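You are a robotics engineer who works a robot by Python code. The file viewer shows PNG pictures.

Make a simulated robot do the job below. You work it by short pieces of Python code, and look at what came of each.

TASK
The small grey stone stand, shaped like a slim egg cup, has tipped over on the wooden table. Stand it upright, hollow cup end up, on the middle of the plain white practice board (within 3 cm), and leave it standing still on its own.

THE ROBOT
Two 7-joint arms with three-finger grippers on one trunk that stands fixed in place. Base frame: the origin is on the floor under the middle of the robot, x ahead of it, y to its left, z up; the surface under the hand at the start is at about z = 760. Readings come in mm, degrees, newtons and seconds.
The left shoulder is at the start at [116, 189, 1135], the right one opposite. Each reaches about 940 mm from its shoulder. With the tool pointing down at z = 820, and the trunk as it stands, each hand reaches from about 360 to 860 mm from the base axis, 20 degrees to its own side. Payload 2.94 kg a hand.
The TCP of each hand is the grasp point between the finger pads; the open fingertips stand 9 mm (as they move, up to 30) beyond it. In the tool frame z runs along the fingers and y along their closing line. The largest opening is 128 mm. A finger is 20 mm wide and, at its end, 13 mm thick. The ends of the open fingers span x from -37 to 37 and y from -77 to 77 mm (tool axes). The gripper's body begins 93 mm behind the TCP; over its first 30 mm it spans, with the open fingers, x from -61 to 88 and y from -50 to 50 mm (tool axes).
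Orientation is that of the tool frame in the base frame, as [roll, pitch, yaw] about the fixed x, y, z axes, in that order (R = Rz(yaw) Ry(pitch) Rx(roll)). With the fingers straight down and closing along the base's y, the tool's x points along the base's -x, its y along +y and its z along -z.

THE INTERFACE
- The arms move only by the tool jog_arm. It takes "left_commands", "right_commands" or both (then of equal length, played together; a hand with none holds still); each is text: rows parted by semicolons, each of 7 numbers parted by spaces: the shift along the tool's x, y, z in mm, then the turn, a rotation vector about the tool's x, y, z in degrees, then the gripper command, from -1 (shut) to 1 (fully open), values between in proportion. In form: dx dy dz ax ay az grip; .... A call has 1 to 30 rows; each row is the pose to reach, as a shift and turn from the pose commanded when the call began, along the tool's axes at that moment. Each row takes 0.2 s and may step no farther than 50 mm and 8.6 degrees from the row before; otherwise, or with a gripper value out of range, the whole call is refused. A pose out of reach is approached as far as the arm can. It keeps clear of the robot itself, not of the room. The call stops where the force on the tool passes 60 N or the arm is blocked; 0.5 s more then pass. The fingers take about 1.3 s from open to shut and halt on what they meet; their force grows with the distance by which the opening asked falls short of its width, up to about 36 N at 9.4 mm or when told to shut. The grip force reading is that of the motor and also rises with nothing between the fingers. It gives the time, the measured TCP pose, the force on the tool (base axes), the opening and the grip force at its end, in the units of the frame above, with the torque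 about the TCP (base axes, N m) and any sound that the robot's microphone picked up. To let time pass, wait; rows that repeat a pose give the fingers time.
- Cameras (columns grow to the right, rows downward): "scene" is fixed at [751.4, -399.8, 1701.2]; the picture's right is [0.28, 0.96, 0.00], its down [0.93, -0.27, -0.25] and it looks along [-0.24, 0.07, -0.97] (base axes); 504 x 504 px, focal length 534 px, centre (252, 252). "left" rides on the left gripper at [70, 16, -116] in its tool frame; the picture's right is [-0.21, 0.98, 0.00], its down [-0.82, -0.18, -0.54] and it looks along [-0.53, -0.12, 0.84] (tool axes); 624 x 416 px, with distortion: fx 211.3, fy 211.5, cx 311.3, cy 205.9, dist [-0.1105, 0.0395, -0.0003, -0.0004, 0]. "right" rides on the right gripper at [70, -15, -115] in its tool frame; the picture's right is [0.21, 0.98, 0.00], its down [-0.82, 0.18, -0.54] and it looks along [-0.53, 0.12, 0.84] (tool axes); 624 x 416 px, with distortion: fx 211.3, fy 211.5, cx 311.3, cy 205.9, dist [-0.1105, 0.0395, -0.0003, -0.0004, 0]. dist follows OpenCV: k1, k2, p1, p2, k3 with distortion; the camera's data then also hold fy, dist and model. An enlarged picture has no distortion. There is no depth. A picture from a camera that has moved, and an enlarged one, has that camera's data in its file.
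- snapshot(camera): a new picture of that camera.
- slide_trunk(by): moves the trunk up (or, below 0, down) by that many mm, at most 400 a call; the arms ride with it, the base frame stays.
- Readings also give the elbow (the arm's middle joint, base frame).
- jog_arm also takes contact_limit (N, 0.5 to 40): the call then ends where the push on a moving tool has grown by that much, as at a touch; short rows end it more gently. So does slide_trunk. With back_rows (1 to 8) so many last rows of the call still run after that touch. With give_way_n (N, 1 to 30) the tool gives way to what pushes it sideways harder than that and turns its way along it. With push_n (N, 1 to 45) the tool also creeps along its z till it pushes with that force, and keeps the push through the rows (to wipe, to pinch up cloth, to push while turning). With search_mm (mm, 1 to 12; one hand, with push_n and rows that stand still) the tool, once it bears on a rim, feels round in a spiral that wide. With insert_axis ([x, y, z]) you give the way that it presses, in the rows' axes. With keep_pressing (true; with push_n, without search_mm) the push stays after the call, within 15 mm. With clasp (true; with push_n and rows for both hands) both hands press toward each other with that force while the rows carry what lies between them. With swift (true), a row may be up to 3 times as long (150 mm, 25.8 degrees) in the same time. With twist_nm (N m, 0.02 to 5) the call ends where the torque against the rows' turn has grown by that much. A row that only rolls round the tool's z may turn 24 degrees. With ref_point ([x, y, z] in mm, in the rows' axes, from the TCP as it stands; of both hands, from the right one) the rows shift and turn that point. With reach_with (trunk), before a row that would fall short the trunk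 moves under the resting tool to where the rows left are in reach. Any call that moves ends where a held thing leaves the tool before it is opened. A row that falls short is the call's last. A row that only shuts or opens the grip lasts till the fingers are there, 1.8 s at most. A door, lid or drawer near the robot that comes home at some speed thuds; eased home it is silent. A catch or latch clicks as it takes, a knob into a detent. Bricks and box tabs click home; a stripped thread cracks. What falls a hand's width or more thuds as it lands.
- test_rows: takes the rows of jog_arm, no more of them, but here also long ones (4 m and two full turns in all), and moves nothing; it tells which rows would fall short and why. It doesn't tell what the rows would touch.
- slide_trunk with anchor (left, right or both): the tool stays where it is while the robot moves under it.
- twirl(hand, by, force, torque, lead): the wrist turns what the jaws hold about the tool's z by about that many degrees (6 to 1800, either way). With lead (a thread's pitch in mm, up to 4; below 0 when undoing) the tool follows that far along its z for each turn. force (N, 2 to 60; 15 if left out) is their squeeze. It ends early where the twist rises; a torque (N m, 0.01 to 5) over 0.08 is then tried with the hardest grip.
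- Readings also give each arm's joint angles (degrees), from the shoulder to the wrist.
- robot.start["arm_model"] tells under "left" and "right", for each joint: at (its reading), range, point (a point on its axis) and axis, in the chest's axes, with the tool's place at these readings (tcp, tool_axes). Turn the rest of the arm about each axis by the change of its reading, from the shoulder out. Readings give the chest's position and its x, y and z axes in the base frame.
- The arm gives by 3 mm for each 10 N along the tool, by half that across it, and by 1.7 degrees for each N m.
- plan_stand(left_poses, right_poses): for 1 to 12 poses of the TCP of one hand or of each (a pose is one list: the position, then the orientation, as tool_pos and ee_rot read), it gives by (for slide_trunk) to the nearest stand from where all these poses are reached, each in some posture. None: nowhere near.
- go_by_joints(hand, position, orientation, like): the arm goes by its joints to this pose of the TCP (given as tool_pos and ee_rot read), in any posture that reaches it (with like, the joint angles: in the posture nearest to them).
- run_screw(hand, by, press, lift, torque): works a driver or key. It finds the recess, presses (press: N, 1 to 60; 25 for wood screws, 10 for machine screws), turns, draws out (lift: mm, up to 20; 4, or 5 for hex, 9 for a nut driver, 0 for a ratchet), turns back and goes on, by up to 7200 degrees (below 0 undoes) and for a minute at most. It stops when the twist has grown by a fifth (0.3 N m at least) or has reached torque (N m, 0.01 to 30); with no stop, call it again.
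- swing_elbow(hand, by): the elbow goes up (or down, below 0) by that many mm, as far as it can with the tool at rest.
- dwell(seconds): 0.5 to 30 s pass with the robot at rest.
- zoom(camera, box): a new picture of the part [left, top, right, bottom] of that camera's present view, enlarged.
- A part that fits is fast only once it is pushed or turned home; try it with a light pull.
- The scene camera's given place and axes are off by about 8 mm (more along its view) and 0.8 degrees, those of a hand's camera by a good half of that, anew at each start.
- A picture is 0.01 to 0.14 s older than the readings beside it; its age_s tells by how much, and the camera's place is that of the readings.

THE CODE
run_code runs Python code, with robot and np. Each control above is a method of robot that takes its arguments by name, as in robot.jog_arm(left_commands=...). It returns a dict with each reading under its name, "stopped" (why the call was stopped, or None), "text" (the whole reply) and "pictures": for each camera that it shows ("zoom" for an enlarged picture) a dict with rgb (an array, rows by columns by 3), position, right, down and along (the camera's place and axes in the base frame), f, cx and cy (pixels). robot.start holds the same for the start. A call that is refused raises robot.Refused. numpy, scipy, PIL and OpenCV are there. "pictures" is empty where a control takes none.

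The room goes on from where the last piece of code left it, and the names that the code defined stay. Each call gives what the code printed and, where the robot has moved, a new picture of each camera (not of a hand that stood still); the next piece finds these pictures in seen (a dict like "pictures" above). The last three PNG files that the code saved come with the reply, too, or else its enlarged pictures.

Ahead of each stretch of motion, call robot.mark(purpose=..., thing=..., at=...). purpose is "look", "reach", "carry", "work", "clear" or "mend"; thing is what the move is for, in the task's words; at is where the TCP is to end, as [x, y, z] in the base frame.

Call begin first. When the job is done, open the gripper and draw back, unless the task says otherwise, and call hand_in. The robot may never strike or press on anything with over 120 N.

Request:
begin()

```text
The code runs in /workdir/runs/start0.
clock: 0.0
left_tool_pos: [517.6, -50.4, 1056.9]
left_ee_rot: [-180.0, 0.0, 180.0]
left_wrist_force: [0.4, 0.3, -0.1]
left_moment: [0.01, 0.0, 0.0]
left_opening: 128.0
left_grasp_force: 0.1
left_joint angles: [117.6, 40.2, -48.6, 101.1, 95.2, -115.2, 88.0]
left_elbow: [475.7, 251.7, 1148.9]
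right_tool_pos: [417.8, -510.9, 1076.7]
right_ee_rot: [-180.0, 0.0, 179.9]
right_wrist_force: [0.6, 0.6, 0.6]
right_moment: [-0.03, -0.02, 0.02]
right_opening: 127.9
right_grasp_force: 0.1
right_joint angles: [-7.0, 94.7, 66.2, 100.1, 100.2, -115.2, 14.9]
right_elbow: [117.0, -560.2, 1165.4]
trunk travel left (down, up): [-336.0, 211.0]
chest position: [67.4, 0.3, 1131.6]
chest axes: [[0.8411, -0.0002, -0.5409], [0.0002, 1.0, 0.0], [0.5409, -0.0001, 0.8411]]
at 0 s; pictures: scene, right, left
```

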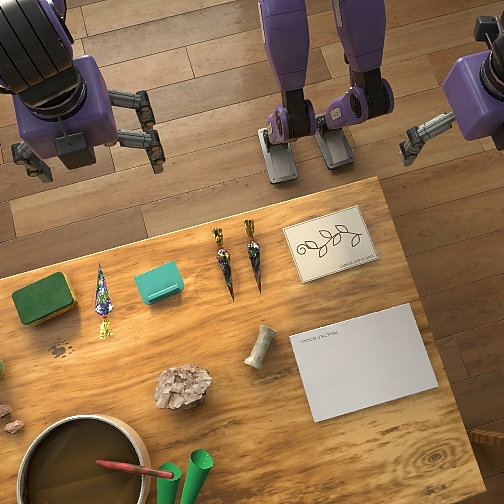

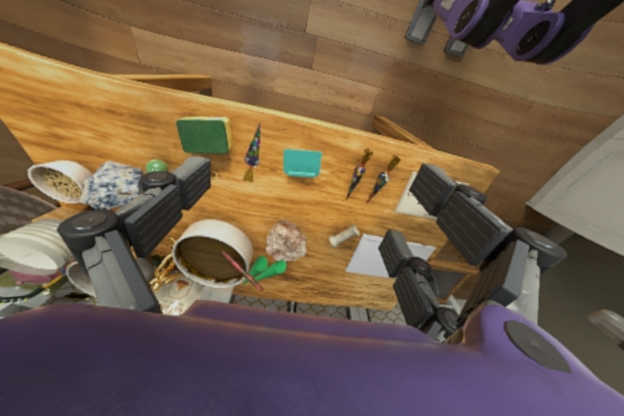

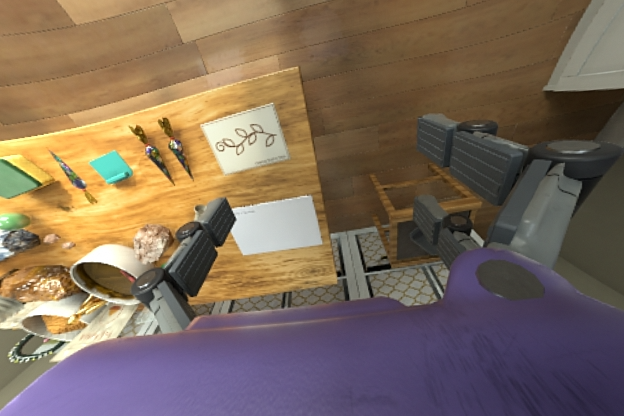

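```python
from PIL import Image
print(robot.start.keys())
for k,v in robot.start['pictures'].items():
    print(k,{a:b for a,b in v.items() if a!='rgb'})
z1=robot.zoom(camera='scene',box=[220,305,304,389])
z2=robot.zoom(camera='right',box=[309,201,379,271])
z3=robot.zoom(camera='scene',box=[230,240,450,460])
for i,z in enumerate([z1,z2,z3]):
    p=z['pictures']['zoom']; print({a:b for a,b in p.items() if a!='rgb'}, p['rgb'].shape)
    Image.fromarray(p['rgb']).save(f'z{i+1}.png')
print(robot.start['arm_model'])
```

```text
dict_keys(['stopped', 'text', 'clock', 'left_tool_pos', 'left_ee_rot', 'left_wrist_force', 'left_moment', 'left_opening', 'left_grasp_force', 'left_joint angles', 'left_elbow', 'right_tool_pos', 'right_ee_rot', 'right_wrist_force', 'right_moment', 'right_opening', 'right_grasp_force', 'right_joint angles', 'right_elbow', 'trunk travel left (down, up)', 'chest position', 'chest axes', 'pictures', 'arm_model'])
scene {'position': array([ 751.4, -399.8, 1701.2]), 'right': array([0.2805, 0.9599, 0.    ]), 'down': array([ 0.9298, -0.2717, -0.2483]), 'along': array([-0.2383,  0.0697, -0.9687]), 'f': 533.8, 'cx': 252.0, 'cy': 252.0, 'age_s': 0.114}
right {'position': array([ 347.3, -527.6, 1193.6]), 'right': array([-0.2128,  0.9771, -0.0021]), 'down': array([0.8216, 0.1801, 0.5408]), 'along': array([ 0.5288,  0.1133, -0.8411]), 'f': 211.3, 'cx': 311.3, 'cy': 205.9, 'fy': 211.5, 'dist': array([-0.1105,  0.0395, -0.0003, -0.0004,  0.    ]), 'model': 'radial', 'age_s': 0.039}
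left {'position': array([ 448.7,  -34.8, 1172.2]), 'right': array([ 0.2139,  0.9768, -0.0012]), 'down': array([ 0.8226, -0.1795,  0.5395]), 'along': array([ 0.5269, -0.1164, -0.842 ]), 'f': 211.3, 'cx': 311.3, 'cy': 205.9, 'fy': 211.5, 'dist': array([-0.1105,  0.0395, -0.0003, -0.0004,  0.    ]), 'model': 'radial', 'age_s': 0.051}
{'position': array([ 751.4, -399.8, 1701.2]), 'right': array([0.2805, 0.9599, 0.    ]), 'down': array([ 0.9298, -0.2717, -0.2483]), 'along': array([-0.2383,  0.0697, -0.9687]), 'f': 3202.8, 'cx': 192.0, 'cy': -318.0, 'age_s': 0.114} (504, 504, 3)
{'position': array([ 347.3, -527.6, 1193.6]), 'right': array([-0.2128,  0.9771, -0.0021]), 'down': array([0.8216, 0.1801, 0.5408]), 'along': array([ 0.5288,  0.1133, -0.8411]), 'f': 1222.1, 'cx': 118.6, 'cy': 28.9, 'age_s': 0.039} (414, 624, 3)
{'position': array([ 751.4, -399.8, 1701.2]), 'right': array([0.2805, 0.9599, 0.    ]), 'down': array([ 0.9298, -0.2717, -0.2483]), 'along': array([-0.2383,  0.0697, -0.9687]), 'f': 1222.9, 'cx': 50.4, 'cy': 27.5, 'age_s': 0.114} (504, 504, 3)
{'left': {'at': [117.58, 40.17, -48.63, 101.14, 95.23, -115.17, 88.04], 'range': [[-66.0, 170.0], [-23.0, 147.0], [-147.0, 147.0], [2.0, 144.0], [-164.0, 164.0], [-115.0, 115.0], [-172.0, 172.0]], 'point': [[20.0, 125.6, 0.0], [39.1, 189.2, 30.1], [128.2, 216.2, 87.2], [334.7, 251.8, 235.5], [337.6, 156.9, 294.8], [291.2, -49.8, 380.5], [320.9, -49.8, 334.2]], 'axis': [[0.0, -0.9553, -0.2955], [-0.463, -0.2619, 0.8468], [-0.816, -0.247, -0.5226], [0.5762, -0.42, -0.7012], [0.2032, 0.9046, -0.3749], [-0.8409, -0.035, -0.5401], [-0.5404, -0.0001, 0.8414]], 'slides': [False, False, False, False, False, False, False], 'tcp': [419.8, -49.8, 180.2], 'tool_axes': [[-0.8414, -0.0007, -0.5404], [-0.0006, 1.0, -0.0003], [0.5404, 0.0001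, -0.8414]]}, 'right': {'at': [-6.96, 94.71, 66.21, 100.1, 100.25, -115.17, 14.9], 'range': [[-66.0, 170.0], [-23.0, 147.0], [-147.0, 147.0], [2.0, 144.0], [-164.0, 164.0], [-115.0, 115.0], [-172.0, 172.0]], 'point': [[20.0, -125.6, 0.0], [17.4, -198.5, 0.2], [14.5, -307.3, 9.3], [23.8, -559.3, 57.4], [80.1, -564.7, 154.0], [195.6, -511.5, 343.9], [225.4, -511.6, 297.6]], 'axis': [[0.0, -0.9553, 0.2955], [-0.9926, 0.0358, 0.1158], [-0.0262, -0.9962, 0.0835], [-0.8605, 0.065, 0.5053], [0.5055, 0.2325, 0.8309], [0.2155, -0.9665, 0.1393], [0.5412, -0.0005, -0.8409]], 'slides': [False, False, False, False, False, False, False], 'tcp': [324.4, -511.7, 143.8], 'tool_axes': [[-0.8409, 0.0005, -0.5412], [0.0007, 1.0, -0.0001], [0.5412, -0.0005, -0.8409]]}}
at 0 s; pictures: z1.png, z2.png, z3.png
```

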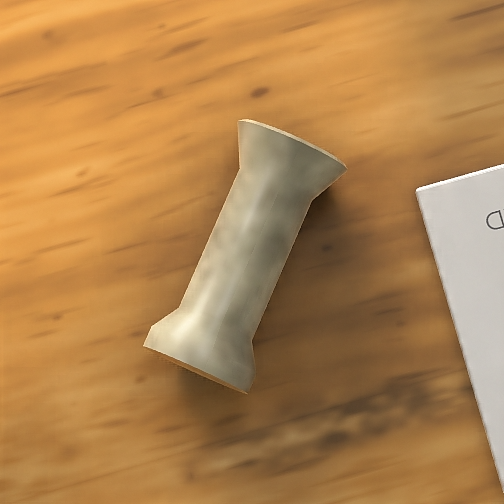

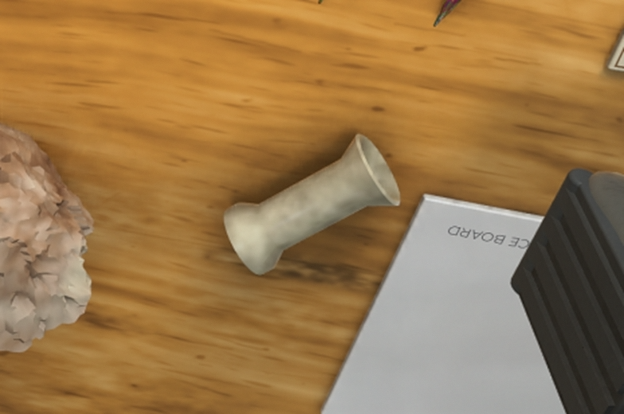

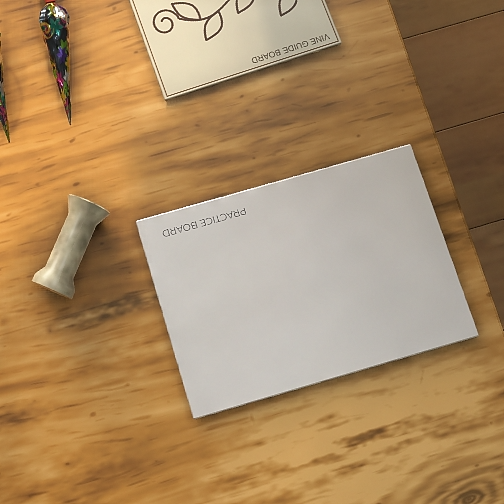

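```python
import cv2
from scipy.spatial.transform import Rotation as Rot
np.set_printoptions(precision=1,suppress=True)
def ray(p,u,v):
    if 'dist' in p:
        K=np.array([[p['f'],0,p['cx']],[0,p['fy'],p['cy']],[0,0,1]])
        x,y=cv2.undistortPoints(np.array([[[u,v]]],float),K,np.array(p['dist']))[0,0]
    else: x,y=(u-p['cx'])/p['f'],(v-p['cy'])/p['f']
    d=x*p['right']+y*p['down']+p['along']
    return np.array(p['position']),d/np.linalg.norm(d)
def onz(p,u,v,z):
    o,d=ray(p,u,v); return o+d*(z-o[2])/d[2]
def tri(*rs):
    A=sum(np.eye(3)-np.outer(d,d) for o,d in rs); b=sum((np.eye(3)-np.outer(d,d))@o for o,d in rs)
    x=np.linalg.solve(A,b); return x,[np.linalg.norm(np.cross(x-o,d)) for o,d in rs]
def proj(p,X):
    r=np.array(X)-p['position']; x,y=r@p['right']/(r@p['along']),r@p['down']/(r@p['along'])
    return np.array([p['cx']+p['f']*x,p['cy']+p['f']*y]).T
P1,P2,P3=[z['pictures']['zoom'] for z in (z1,z2,z3)]
print('cup',tri(ray(P1,293,143),ray(P2,378,170)))
print('foot',tri(ray(P1,195,370),ray(P2,243,241)))
print('corner',tri(ray(P1,417,190),ray(P2,424,196)))
for z in (760,778):
    print(z,[onz(P1,*uv,z) for uv in [(240,121),(347,167),(143,346),(247,394),(240,172),(312,202),(180,308),(253,340)]])
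C=[onz(P3,*uv,763) for uv in [(136,221),(410,145),(478,336),(194,418)]]
print(C,np.mean(C,0))
z4=robot.zoom(camera='left',box=[190,160,340,270]); P4=z4['pictures']['zoom']
z5=robot.zoom(camera='right',box=[310,140,460,290]); P5=z5['pictures']['zoom']
Image.fromarray(P4['rgb']).save('z4.png');Image.fromarray(P5['rgb']).save('z5.png')
```

```text
cup (array([ 662.4, -342.6,  769.7]), [np.float64(0.844230638966131), np.float64(0.8442306389661505)])
foot (array([ 716.5, -388.8,  768.8]), [np.float64(0.14922186492228462), np.float64(0.14922186492243028)])
corner (array([ 684. , -310.3,  754.5]), [np.float64(1.3101962121648698), np.float64(1.3101962121649777)])
760 [array([ 651.3, -355.8,  760. ]), array([ 672.9, -329.6,  760. ]), array([ 705.4, -401. ,  760. ]), array([ 726.8, -376.1,  760. ]), array([ 665.5, -360. ,  760. ]), array([ 679.7, -342.4,  760. ]), array([ 698.1, -387.8,  760. ]), array([ 712.7, -370.1,  760. ])]
778 [array([ 653.2, -356.7,  778. ]), array([ 674.4, -331. ,  778. ]), array([ 706.3, -401. ,  778. ]), array([ 727.3, -376.6,  778. ]), array([ 667.2, -360.8,  778. ]), array([ 681.1, -343.5,  778. ]), array([ 699.1, -388. ,  778. ]), array([ 713.4, -370.7,  778. ])]
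[array([ 684.8, -312.4,  763. ]), array([688.6, -91.8, 763. ]), array([837.2, -93.4, 763. ]), array([ 833.4, -314.2,  763. ])] [ 761.  -202.9  763. ]
at 0 s; pictures: z4.png, z5.png
```

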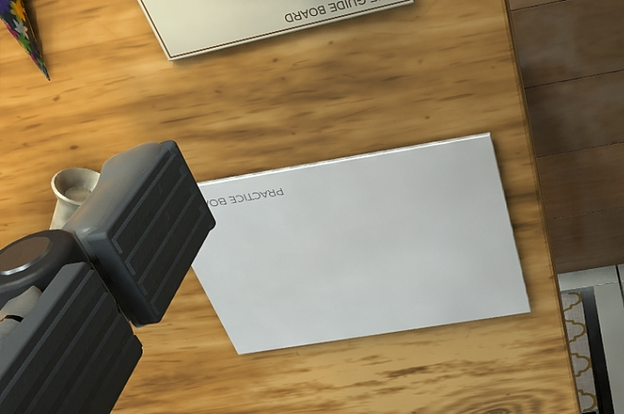

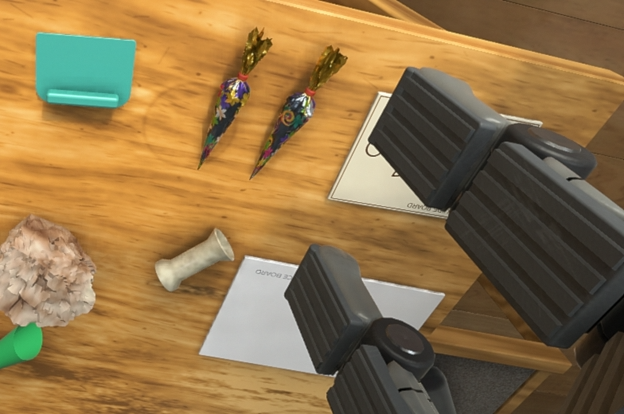

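```python
za=robot.zoom(camera='scene',box=[0,30,180,210]); Pa=za['pictures']['zoom']
zb=robot.zoom(camera='scene',box=[344,10,504,170]); Pb=zb['pictures']['zoom']
zc=robot.zoom(camera='right',box=[40,100,600,380]); Pc=zc['pictures']['zoom']
for n,p in zip('abc',(Pa,Pb,Pc)):
    Image.fromarray(p['rgb']).resize((p['rgb'].shape[1]*2,p['rgb'].shape[0]*2),Image.LANCZOS).save(f'z{n}.png'); print({a:b for a,b in p.items() if a!='rgb'})
print(tri(ray(P3,410,145),ray(P4,490,134)),tri(ray(P3,478,336),ray(P4,530,312)),tri(ray(P3,194,418),ray(P4,239,354),ray(P5,199,354)),tri(ray(P3,136,221),ray(P5,246,257)),tri(ray(P3,410,145),ray(P4,490,134),ray(P5,445,294)),sep='\n')
```

```text
{'position': array([ 751.4, -399.8, 1701.2]), 'right': array([0.3, 1. , 0. ]), 'down': array([ 0.9, -0.3, -0.2]), 'along': array([-0.2,  0.1, -1. ]), 'f': 1494.6, 'cx': 705.6, 'cy': 621.6, 'age_s': 0.114}
{'position': array([ 751.4, -399.8, 1701.2]), 'right': array([0.3, 1. , 0. ]), 'down': array([ 0.9, -0.3, -0.2]), 'along': array([-0.2,  0.1, -1. ]), 'f': 1681.4, 'cx': -289.8, 'cy': 762.3, 'age_s': 0.114}
{'position': array([ 347.3, -527.6, 1193.6]), 'right': array([-0.2,  1. , -0. ]), 'down': array([0.8, 0.2, 0.5]), 'along': array([ 0.5,  0.1, -0.8]), 'f': 220.9, 'cx': 303.5, 'cy': 168.2, 'age_s': 0.039}
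(array([687.4, -86.2, 746. ]), [np.float64(0.0006635041167798764), np.float64(0.0006635041168657442)])
(array([838.5, -89.2, 751.8]), [np.float64(0.5447654479011504), np.float64(0.5447654479011393)])
(array([ 832.7, -313.3,  757.7]), [np.float64(1.1982986256927735), np.float64(3.012638735970699), np.float64(2.2823469892729893)])
(array([ 683.6, -310.2,  756.4]), [np.float64(1.7628945427849687), np.float64(1.7628945427850828)])
(array([684.7, -85.4, 756.6]), [np.float64(5.211528600296661), np.float64(2.868366219626335), np.float64(4.552971946178937)])
at 0 s; pictures: za.png, zb.png, zc.png
```

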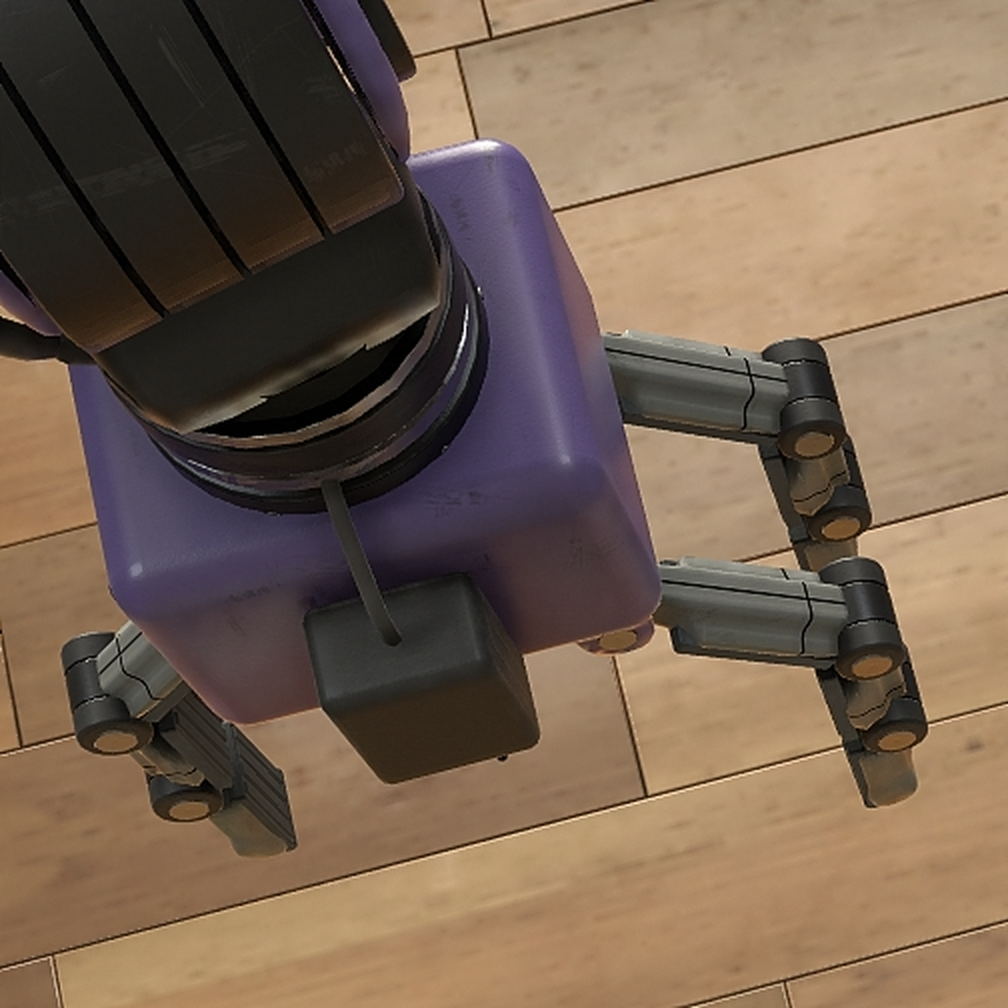

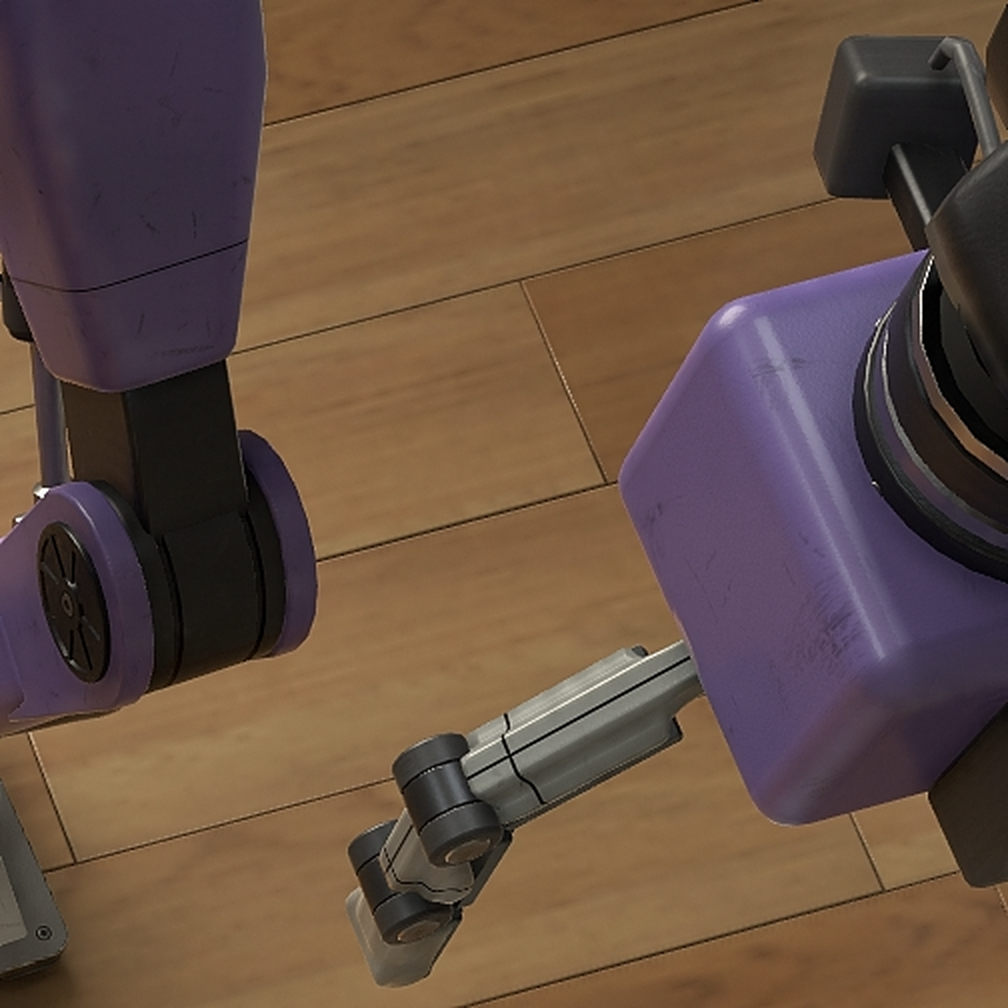

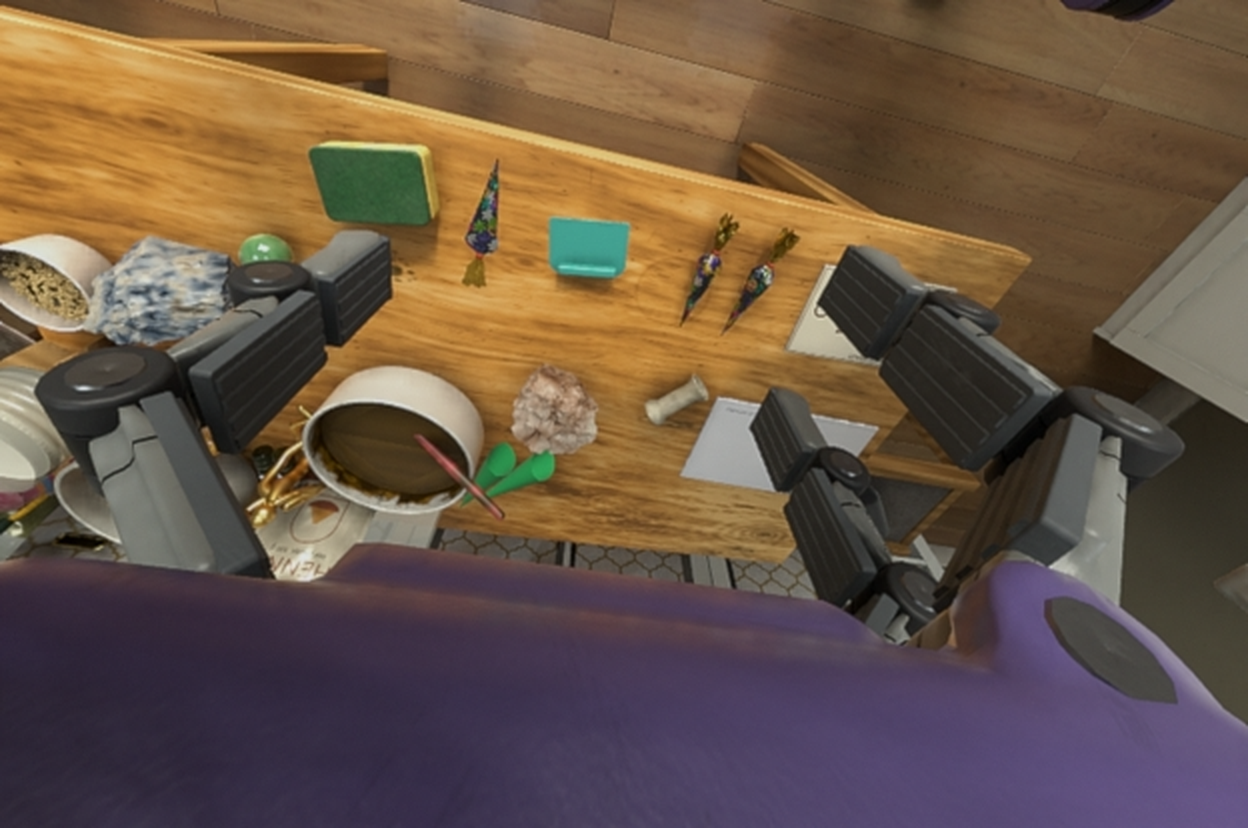

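```python
from scipy.optimize import least_squares
from scipy.spatial.transform import Slerp
AM=robot.start['arm_model']['right']
chp=np.array(robot.start['chest position']); chR=np.array(robot.start['chest axes']).T
def fk(q,full=False):
    R=np.eye(3);t=np.zeros(3);pts=[]
    for i in range(7):
        ax=np.array(AM['axis'][i]);p=np.array(AM['point'][i])
        pts.append(chp+chR@(R@p+t))
        Ri=Rot.from_rotvec(ax/np.linalg.norm(ax)*np.radians(q[i]-AM['at'][i])).as_matrix()
        t=R@(p-Ri@p)+t;R=R@Ri
    P=chp+chR@(R@np.array(AM['tcp'])+t);Rt=chR@R@np.array(AM['tool_axes']).T
    return (P,Rt,pts) if full else (P,Rt)
print(fk(AM['at']))
rng=np.array(AM['range'])
def ik(P,R,q0,w=0.05):
    q0=np.clip(q0,rng[:,0]+.1,rng[:,1]-.1)
    def f(q):
        p,r=fk(q);return np.r_[p-P,np.degrees(Rot.from_matrix(r.T@R).as_rotvec())*4,w*(q-q0)]
    s=least_squares(f,q0,bounds=(rng[:,0],rng[:,1]));return s.x,np.linalg.norm(s.fun[:6])
up=np.array([0,0,1.])
a=np.array([-53.,45,0]);a/=np.linalg.norm(a)
def Rpick(t,a):
    t=np.radians(t);z=-up*np.cos(t)-a*np.sin(t);x=a*np.cos(t)-up*np.sin(t);return np.c_[x,np.cross(z,x),z]
def Rplace(t,phi):
    t=np.radians(t);h=np.array([np.cos(np.radians(phi)),np.sin(np.radians(phi)),0]);z=h*np.cos(t)-up*np.sin(t);x=up*np.cos(t)+h*np.sin(t);return np.c_[x,np.cross(z,x),z]
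def RofE(e): return Rot.from_euler('xyz',e,degrees=True).as_matrix()
def EofR(R): return Rot.from_matrix(R).as_euler('xyz',degrees=True)
G=np.array([690,-366,775.]);B=np.array([761,-202,760.])
def follow(q,P0,R0,P1,R1,n=10):
    s=Slerp([0,1],Rot.from_matrix([R0,R1]));e=0
    for k in range(1,n+1):
        q,er=ik(P0+(P1-P0)*k/n,s(k/n).as_matrix(),q);e=max(e,er)
    return q,e
P0=np.array(robot.start['right_tool_pos']);R0=RofE(robot.start['right_ee_rot'])
for t in (12,35):
    q,e=follow(np.array(AM['at']),P0,R0,G,Rpick(t,a));print('pick',t,q,e,fk(q,True)[2][3])
    for phi in (0,30,60,90):
        q2,e=follow(q,G,Rpick(t,a),B+[0,0,40],Rplace(t,phi));print('  place',phi,q2,round(e,1),fk(q2,True)[2][3],fk(q2,True)[2][5],np.degrees(Rot.from_matrix(Rpick(t,a).T@Rplace(t,phi)).as_rotvec()))
```

```text
(array([ 417.9, -511.5, 1077.1]), array([[-1.,  0.,  0.],
       [ 0.,  1., -0.],
       [-0., -0., -1.]]))
pick 12 [-61.3 147.   66.4  70.2  99.4 -53.9  68.4] 0.1762978076120735 [ 366.6 -411.8 1170.2]
  place 0 [-66.  147.   60.3  98.7 161.   50.5 137.7] 53.1 [ 362.6 -418.8 1149.6] [ 516.2 -244.9  904.6] [-80.   38.2 123.2]
  place 30 [-66.  147.   53.3  86.6 114.4  37.2 172. ] 63.0 [ 360.8 -421.1 1147.2] [ 546.9 -320.2  884.4] [-64.3  58.8  99. ]
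  place 60 [-66.  144.1  73.   77.4 164.  -19.  103.3] 125.6 [ 354.2 -428.6 1160.2] [ 627.  -319.9  994. ] [-47.5  73.9  73.1]
  place 90 [-66.  147.   75.6  63.2 164.  -52.2  83. ] 154.4 [ 365.6 -414.5 1156. ] [ 670.6 -356.9 1023.5] [-29.9  83.8  46. ]
pick 35 [-55.1 147.   54.6  88.7  60.2 -50.1 109.8] 0.05089745705418328 [ 366.1 -408.9 1189.9]
  place 0 [-66.  147.   61.   92.9 164.   33.7 138.5] 64.8 [ 362.7 -418.6 1149.9] [ 543.6 -264.5  910.3] [-25.5  38.2 144.7]
  place 30 [-64.8 146.9  62.4  82.8 129.9   7.6 156.8] 0.1 [ 363.7 -417.1 1155.1] [ 592.2 -299.5  936.5] [-20.5  58.8 116.3]
  place 60 [-66.  147.   70.5  70.2 164.  -27.7 101.2] 47.8 [ 364.7 -415.8 1153.8] [ 646.  -334.7  985.8] [-15.1  73.9  85.8]
  place 90 [-66.  147.   72.3  63.6 164.  -49.2  79.7] 90.2 [ 365.  -415.3 1154.6] [ 664.3 -363.1 1007.6] [-9.5 83.8 54. ]
at 0 s; pictures: none, as the robot has not moved
```

```python
rs=np.random.RandomState(0)
mid=rng.mean(1);half=(rng[:,1]-rng[:,0])/2
def ikm(P,R,q0):
    q0=np.clip(q0,rng[:,0]+.1,rng[:,1]-.1)
    def f(q):
        p,r=fk(q);return np.r_[p-P,np.degrees(Rot.from_matrix(r.T@R).as_rotvec())*4,1.0*((q-mid)/half)**3]
    s=least_squares(f,q0,bounds=(rng[:,0],rng[:,1]),max_nfev=60);return s.x,np.linalg.norm(s.fun[:6])
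def allik(P,R,n=10):
    out=[]
    for i in range(n):
        q,e=ikm(P,R,mid+half*rs.uniform(-.8,.8,7))
        if e<1 and all(np.abs(q-o).max()>30 for o in out): out.append(q)
    return out
def row(Pc,Rc,P,R,g):
    return ' '.join(f'{v:.3f}' for v in np.r_[Rc.T@(P-Pc),np.degrees(Rot.from_matrix(Rc.T@R).as_rotvec()),g])
for t in (15,35):
    print('pick',t)
    for q in allik(G,Rpick(t,a)): print('   ',q,fk(q,True)[2][3])
    for phi in (30,60):
        print(' place',phi)
        for q in allik(B+[0,0,40],Rplace(t,phi)): print('   ',q,fk(q,True)[2][3])
for t in (15,35):
  for phi in (20,45,70):
    Rp=Rpick(t,a);Rq=Rplace(t,phi)
    rows=';'.join(row(P0,R0,P,R,0) for P,R in [(G-100*Rp[:,2],Rp),(G,Rp),(G+[0,0,80],Rp),(B+[0,0,120],Rq),(B+[0,0,40],Rq)])
    print(t,phi,robot.test_rows(right_commands=rows)['text'])
```

```text
pick 15
    [  91.6   75.5  -70.4   84.8 -107.3   70.2 -103.6] [ 350.8 -468.  1096.4]
    [ 93.   75.8 -72.6  84.8  73.4 -69.4  76.7] [ 352.1 -467.4 1101. ]
    [112.7  -3.3 102.7  84.8 109.9  71.8 160.9] [ 442.3  -56.6 1036.4]
    [ 67.6  59.9 -24.5  83.8  49.9 -91.6  64.6] [ 328.7 -444.6  972.3]
    [ 98.5  -3.8  81.1  84.9 -56.6 -85.4 -12.2] [419.2 -77.3 962. ]
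    [ -58.4  147.    61.7   73.4  -83.4   50.8 -106.8] [ 366.8 -410.  1179.7]
 place 30
    [104.6  -9.2 114.8  90.8   8.7 -91.4  71.1] [410.  -38.5 976.9]
    [ 66.7  70.1 -57.4  90.6 -65.  -10.6 -41.4] [ 301.7 -480.1 1001.4]
    [  47.    47.6  -13.8   89.6 -110.1   19.1  -24.4] [ 241.8 -423.4  868.6]
    [ 62.2  67.8 -49.8  90.4 124.3   7.1 125.6] [ 291.2 -478.3  982.2]
    [ 47.7  20.1  16.7  89.7  60.9 -46.6 133. ] [ 233.5 -287.8  789.8]
 place 60
    [ 66.3  58.7 -38.   62.  -30.3  46.7 -95.5] [ 324.2 -438.2  955.9]
    [ 63.2  25.1  27.6  61.8  79.  -80.2 101.1] [ 325.6 -296.6  845.9]
    [ 74.2  12.4  57.7  62.4  49.9 -96.9  93.1] [ 365.  -214.4  861.6]
    [ 101.3   66.  -112.2   62.5 -136.7  -50.2   44.8] [ 394.1 -422.4 1085. ]
    [ 61.   49.9 -17.3  61.7 126.2 -53.9  94.8] [ 312.4 -412.2  910.7]
pick 35
    [  91.    77.   -76.7   98.4 -134.    69.7  -81.1] [ 342.9 -474.6 1096.6]
    [ 62.   62.3 -30.2  97.4  30.7 -85.8  78.3] [ 302.6 -460.8  964.2]
    [ 81.4  75.  -63.   98.2  43.  -74.1  94.2] [ 331.7 -478.3 1064.4]
    [125.4  -8.5 125.8  98.  121.7  38.9 140.2] [ 430.2   -5.9 1095.6]
 place 30
    [  67.8   68.6  -45.7   92.7 -121.8   26.1   15.9] [ 311.2 -474.1 1003.2]
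    [ 115.6   73.4 -117.6   93.1  148.3   11.2  135.5] [ 382.  -438.8 1160.7]
    [101.3  76.1 -96.4  93.4  14.1  -9.6 -98.6] [ 360.1 -461.7 1120.1]
    [108.4 -11.1 106.8  93.3 -13.7 -86.5  81.3] [ 412.2  -21.4 1000.8]
    [ 62.1   6.   34.8  92.4  28.5 -79.4 134.3] [ 300.1 -187.1  810.2]
    [-66.  146.6  64.3  82.8 133.5   6.9 152.1] [ 361.9 -419.6 1151.9]
 place 60
    [ 69.7  60.2 -34.   69.5 -67.   50.1 -62.6] [ 335.6 -440.4  975.6]
    [ 118.1   11.4  128.    69.9  135.5   95.6 -126.1] [ 472.7 -131.3 1078.3]
    [ 73.9  64.1 -44.6  69.7 122.5 -45.3 114. ] [ 341.7 -448.8 1001.6]
    [ 64.1  48.7 -11.4  69.1  92.6 -63.2 120.9] [ 328.2 -403.7  918.2]
    [ 119.4   65.5 -130.9   69.8 -146.9  -37.    60.1] [ 412.9 -401.1 1160.5]
15 20 right hand would fall short: row 4, 5 (row 4: joint 1, 5 at its end (1 is at the shoulder); short by 66.0 mm and 53.0 degrees; another posture of the arm reaches the last pose; with reach_with the robot looks for a place from which the rows are in reach)
15 45 right hand would fall short: row 4, 5 (row 4: joint 1, 5 at its end (1 is at the shoulder); short by 72.0 mm and 50.0 degrees; another posture of the arm reaches the last pose; with reach_with the robot looks for a place from which the rows are in reach)
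15 70 right hand would fall short: row 4, 5 (row 4: joint 1, 2 at its end (1 is at the shoulder); short by 125.0 mm and 77.0 degrees; another posture of the arm reaches the last pose; with reach_with the robot looks for a place from which the rows are in reach)
35 20 right hand would fall short: row 4, 5 (row 4: joint 2, 7 at its end (1 is at the shoulder); short by 26.0 mm and 20.0 degrees; another posture of the arm reaches the last pose; with reach_with the robot looks for a place from which the rows are in reach)
35 45 right hand would fall short: row 5 (row 5: joint 1, 5 at its end (1 is at the shoulder); short by 73.0 mm and 1.0 degrees; another posture of the arm reaches the last pose; with reach_with the robot looks for a place from which the rows are in reach)
35 70 right hand would fall short: row 4, 5 (row 4: joint 1, 2 at its end (1 is at the shoulder); short by 78.0 mm and 48.0 degrees; another posture of the arm reaches the last pose; with reach_with the robot looks for a place from which the rows are in reach)
at 0 s; pictures: scene
```

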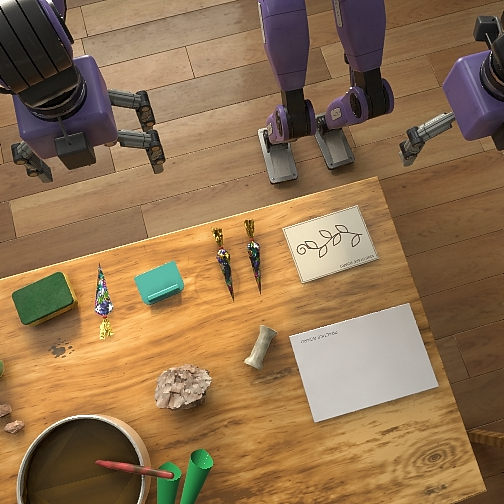

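```python
Rp=Rpick(25,a);A1=G-190*Rp[:,2]
print(A1,EofR(Rp))
for seed in ([75,75,-50,100,55,-85,85],[60,78,-25,105,55,-95,70],[81,75,-63,98,43,-74,94]):
    qa,e=ik(A1,Rp,np.array(seed,float));print(qa,e)
    for s in np.linspace(0,1,6):
        P,R,pts=fk(np.array(AM['at'])*(1-s)+qa*s,True);print('   ',P,EofR(R),pts[3],pts[5])
    for t in (15,35):
        q,e=follow(qa,A1,Rp,G,Rpick(t,a));print(' pick',t,q,round(e,1))
        for phi in (30,50,70):
            q2,e=follow(q,G,Rpick(t,a),B+[0,0,40],Rplace(t,phi));print('  place',phi,q2,round(e,1),fk(q2,True)[2][3],fk(q2,True)[2][5])
```

```text
[ 628.8 -314.   947.2] [-180.    25.   139.7]
[ 86.2  80.7 -42.2 111.8  65.4 -98.4  88.5] 0.014250785636927523
    [ 417.9 -511.5 1077.1] [-180.    0.  180.] [ 118.4 -559.  1167. ] [ 417.8 -511.3 1315.1]
    [ 450.1 -504.3 1025.1] [-178.6    1.5  166.9] [ 140.6 -559.4 1132.2] [ 445.4 -497.  1262.9]
    [ 492.5 -476.2  980.7] [-177.5    4.2  156.9] [ 177.  -553.2 1104.3] [ 480.6 -459.6 1217.8]
    [ 540.5 -430.2  951.1] [-176.9    8.8  149.5] [ 223.6 -539.3 1089.4] [ 515.6 -400.3 1185.8]
    [ 587.7 -373.   939.9] [-177.4   15.8  144.2] [ 274.5 -518.2 1092. ] [ 541.3 -326.3 1168.5]
    [ 628.8 -314.   947.2] [180.   25.  139.7] [ 322.4 -491.3 1114.2] [ 552.1 -248.9 1162.8]
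 pick 15 [ 78.   70.4 -47.6  84.3  63.4 -80.1  72.3] 0.0
  place 30 [ 46.2  44.   -9.5  89.6  69.9 -22.7 151.8] 0.1 [ 237.4 -409.2  854.2] [ 562.  -317.   861.6]
  place 50 [ 53.8  47.2 -10.3  73.2 113.3 -42.5 107.2] 0.0 [ 278.3 -413.1  882.7] [ 613.3 -378.1  861.7]
  place 70 [ 68.9  45.1 -12.7  46.1 121.  -72.2  88.1] 0.0 [ 352.6 -377.5  920.7] [ 682.4 -418.   861.7]
 pick 35 [ 74.4  72.2 -52.2  98.   39.9 -77.7  89.9] 0.0
  place 30 [ 53.9  47.3 -10.9  91.9  54.4 -48.1 172. ] 0.0 [ 278.9 -413.1  883.1] [ 592.2 -299.4  936.5]
  place 50 [ 60.3  52.7 -16.   78.4  88.  -51.2 136.2] 0.0 [ 307.1 -426.5  921.3] [ 635.7 -351.3  936.6]
  place 70 [ 71.1  50.  -18.1  57.8 102.6 -70.1 107.2] 0.0 [ 357.2 -396.   945.4] [ 694.4 -385.1  936.6]
[  75.5   71.2  -24.3  111.3   57.  -109.    82.5] 0.023565317047211577
    [ 417.9 -511.5 1077.1] [-180.    0.  180.] [ 118.4 -559.  1167. ] [ 417.8 -511.3 1315.1]
    [ 437.9 -518.8 1025.7] [-178.1    1.4  166. ] [ 131.5 -560.8 1123.6] [ 434.3 -509.6 1263.5]
    [ 474.  -500.4  978.1] [-176.9    3.8  155.4] [ 163.2 -554.6 1083. ] [ 465.1 -481.9 1215.1]
    [ 523.  -456.8  944.7] [-176.3    8.1  148. ] [ 211.  -538.5 1053.1] [ 502.7 -425.7 1179.7]
    [ 577.7 -392.3  933.4] [-176.9   15.2  143.2] [ 269.1 -512.1 1040.5] [ 535.5 -344.8 1162.7]
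    [ 628.8 -314.   947.2] [180.   25.  139.7] [ 329.8 -476.2 1049.7] [ 552.1 -248.9 1162.8]
 pick 15 [ 69.5  62.8 -29.7  83.9  53.5 -88.9  66.8] 0.0
  place 30 [ 46.6  24.7  11.6  89.6  63.3 -42.  136.5] 0.0 [ 230.7 -314.4  797.4] [ 561.9 -316.9  861.6]
  place 50 [ 53.7  32.9  10.2  73.2  90.8 -57.6 111.4] 0.0 [ 278.  -348.7  836.4] [ 613.3 -378.1  861.7]
  place 70 [ 68.4  37.3   6.7  46.1 101.2 -80.1  91.2] 0.0 [ 354.8 -345.7  898.1] [ 682.4 -418.   861.7]
 pick 35 [ 64.4  65.  -35.   97.5  33.2 -84.   81.3] 0.0
  place 30 [ 53.4  30.    7.5  91.9  45.9 -62.4 157.5] 0.0 [ 275.  -331.7  826.1] [ 592.2 -299.4  936.5]
  place 50 [ 58.7  37.1   5.3  78.3  70.3 -67.7 132.5] 0.0 [ 306.4 -360.8  863.3] [ 635.7 -351.3  936.6]
  place 70 [ 69.6  40.3   1.3  57.7  84.2 -80.6 107.8] 0.0 [ 359.  -357.1  911.1] [ 694.4 -385.1  936.6]
[ 94.   84.1 -53.1 112.2  68.6 -93.5  90.7] 0.023186600337253237
    [ 417.9 -511.5 1077.1] [-180.    0.  180.] [ 118.4 -559.  1167. ] [ 417.8 -511.3 1315.1]
    [ 455.9 -497.5 1023.5] [-178.9    1.5  167.4] [ 145.2 -558.7 1134.8] [ 450.7 -491.4 1261.3]
    [ 501.5 -464.1  979.7] [-177.8    4.3  157.7] [ 184.5 -551.7 1111.9] [ 488.3 -448.8 1216.8]
    [ 549.1 -416.1  951.5] [-177.2    9.1  150.5] [ 231.3 -537.6 1104. ] [ 522.1 -387.4 1186.2]
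    [ 592.8 -362.5  941. ] [-177.6   16.1  144.9] [ 279.  -517.3 1114.5] [ 544.6 -316.5 1169.4]
    [ 628.8 -314.   947.2] [180.   25.  139.7] [ 319.9 -493.  1144. ] [ 552.1 -248.9 1162.8]
 pick 15 [ 84.1  73.3 -58.3  84.5  68.1 -75.3  74.5] 0.0
  place 30 [ 63.8  68.7 -52.5  90.5 119.3   8.3 132. ] 0.2 [ 294.9 -479.2  989.2] [ 562.  -317.1  861.5]
  place 50 [ 55.8  53.7 -21.1  73.4 127.  -36.2 101.4] 0.0 [ 284.7 -436.3  911.7] [ 613.3 -378.1  861.7]
  place 70 [ 70.2  49.  -23.5  46.2 131.9 -68.6  85.3] 0.0 [ 354.4 -391.   936.2] [ 682.4 -418.   861.7]
 pick 35 [ 81.2  74.9 -62.7  98.2  42.9 -74.2  94.1] 0.0
  place 30 [ 53.9  47.3 -10.9  91.9  54.5 -48.  172. ] 0.1 [ 279.  -413.2  883.3] [ 592.2 -299.5  936.5]
  place 50 [ 64.1  60.3 -29.2  78.6  98.7 -42.3 135.5] 0.0 [ 314.  -450.1  960.9] [ 635.7 -351.3  936.6]
  place 70 [ 73.4  54.7 -29.2  58.  112.8 -64.8 105.4] 0.0 [ 359.4 -411.2  967.9] [ 694.4 -385.1  936.6]
at 0 s; pictures: none, as the robot has not moved
```

```python
A1=G-175*Rp[:,2]+[-8,-14,0]
qa,e=ik(A1,Rp,np.array([94,84,-53,112,68,-93,90.]));print(A1,qa,e)
robot.mark(purpose='reach',thing='small grey stone stand',at=G.tolist())
r=robot.go_by_joints(hand='right',position=A1.tolist(),orientation=EofR(Rp).tolist(),like=qa.tolist())
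print(r['text'])
```

```text
[ 625.6 -332.1  933.6] [ 91.5  86.4 -53.3 112.3  68.1 -90.3  89.5] 0.00482814630262346
clock: 3.9
left_tool_pos: [517.8, -50.3, 1056.5]
left_ee_rot: [-180.0, -0.1, 180.0]
left_wrist_force: [0.8, -0.7, 0.6]
left_moment: [0.0, 0.02, 0.0]
left_opening: 128.0
left_grasp_force: 0.1
left_joint angles: [117.2, 40.0, -48.5, 101.2, 95.0, -115.3, 88.0]
left_elbow: [476.8, 250.6, 1145.3]
right_tool_pos: [626.7, -333.0, 932.8]
right_ee_rot: [-179.9, 24.9, 139.6]
right_wrist_force: [0.7, -0.1, 0.6]
right_moment: [0.03, 0.02, 0.02]
right_opening: 127.9
right_grasp_force: 0.0
right_joint angles: [88.8, 85.3, -50.0, 112.1, 67.3, -91.6, 89.0]
right_elbow: [309.8, -501.8, 1136.5]
trunk travel left (down, up): [-336.0, 211.0]
chest position: [66.7, -0.2, 1132.1]
chest axes: [[0.8415, 0.0, -0.5402], [0.0, 1.0, 0.0], [0.5402, 0.0, 0.8415]]
at 4 s; pictures: scene, right
```

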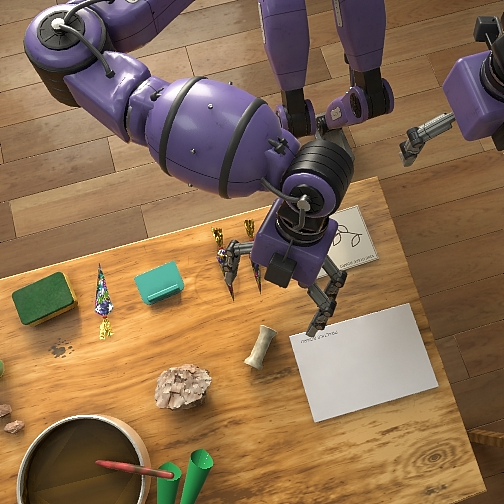

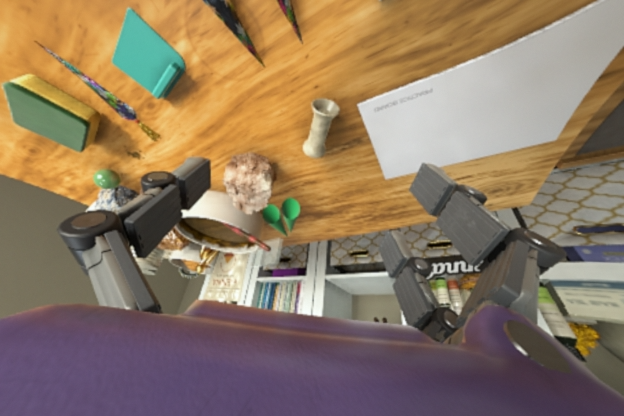

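```python
def zm(cam,box,name,k=2):
    p=robot.zoom(camera=cam,box=box)['pictures']['zoom']
    Image.fromarray(p['rgb']).resize((p['rgb'].shape[1]*k,p['rgb'].shape[0]*k),Image.LANCZOS).save(name+'.png')
    q=dict(p);q['f']=p['f']*k;q['cx']=p['cx']*k;q['cy']=p['cy']*k;q['rgb']=np.array(Image.open(name+'.png'));return q
Q1=zm('right',[270,80,420,185],'q1')
Pc,Rc=A1.copy(),Rp.copy()
def move(poses,test=False,**kw):
    global Pc,Rc
    rows=';'.join(row(Pc,Rc,P,R,g) for P,R,g in poses)
    if test: return robot.test_rows(right_commands=rows)['text']
    r=robot.jog_arm(right_commands=rows,**kw)
    if r['stopped']: Pc,Rc=np.array(r['right_tool_pos']),RofE(r['right_ee_rot'])
    else: Pc,Rc=poses[-1][0].copy(),poses[-1][1].copy()
    print('stopped',r['stopped']);print('\n'.join(l for l in r['text'].split('\n') if not l.startswith('left')))
    return r
def line(P0,R0,g0,P1,R1,g1,n):
    s=Slerp([0,1],Rot.from_matrix([R0,R1]))
    return [(P0+(P1-P0)*k/n,s(k/n).as_matrix(),g0+(g1-g0)*k/n) for k in range(1,n+1)]
gr=lambda w:w/64-1
A2=G-95*Rp[:,2]
r=move(line(Pc,Rc,1,A2,Rp,gr(50),5))
Q2=zm('right',[200,80,440,300],'q2')
S2=zm('scene',[205,250,345,390],'s2')
```

```text
stopped None
clock: 5.4
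right_tool_pos: [657.8, -339.2, 860.1]
right_ee_rot: [-179.9, 25.1, 139.6]
right_wrist_force: [-0.3, -0.3, 0.5]
right_moment: [0.01, 0.01, -0.01]
right_opening: 49.4
right_grasp_force: 0.1
right_joint angles: [84.1, 79.4, -52.8, 104.3, 59.9, -85.2, 87.5]
right_elbow: [323.5, -489.1, 1099.3]
right joints allow a turn about the tool's z of: [120.0, -70.0]
trunk travel left (down, up): [-336.0, 211.0]
chest position: [66.3, -0.2, 1132.1]
chest axes: [[0.8418, 0.0, -0.5399], [0.0, 1.0, 0.0], [0.5399, 0.0, 0.8418]]
at 5 s; pictures: scene, right, q1.png, q2.png, s2.png
```

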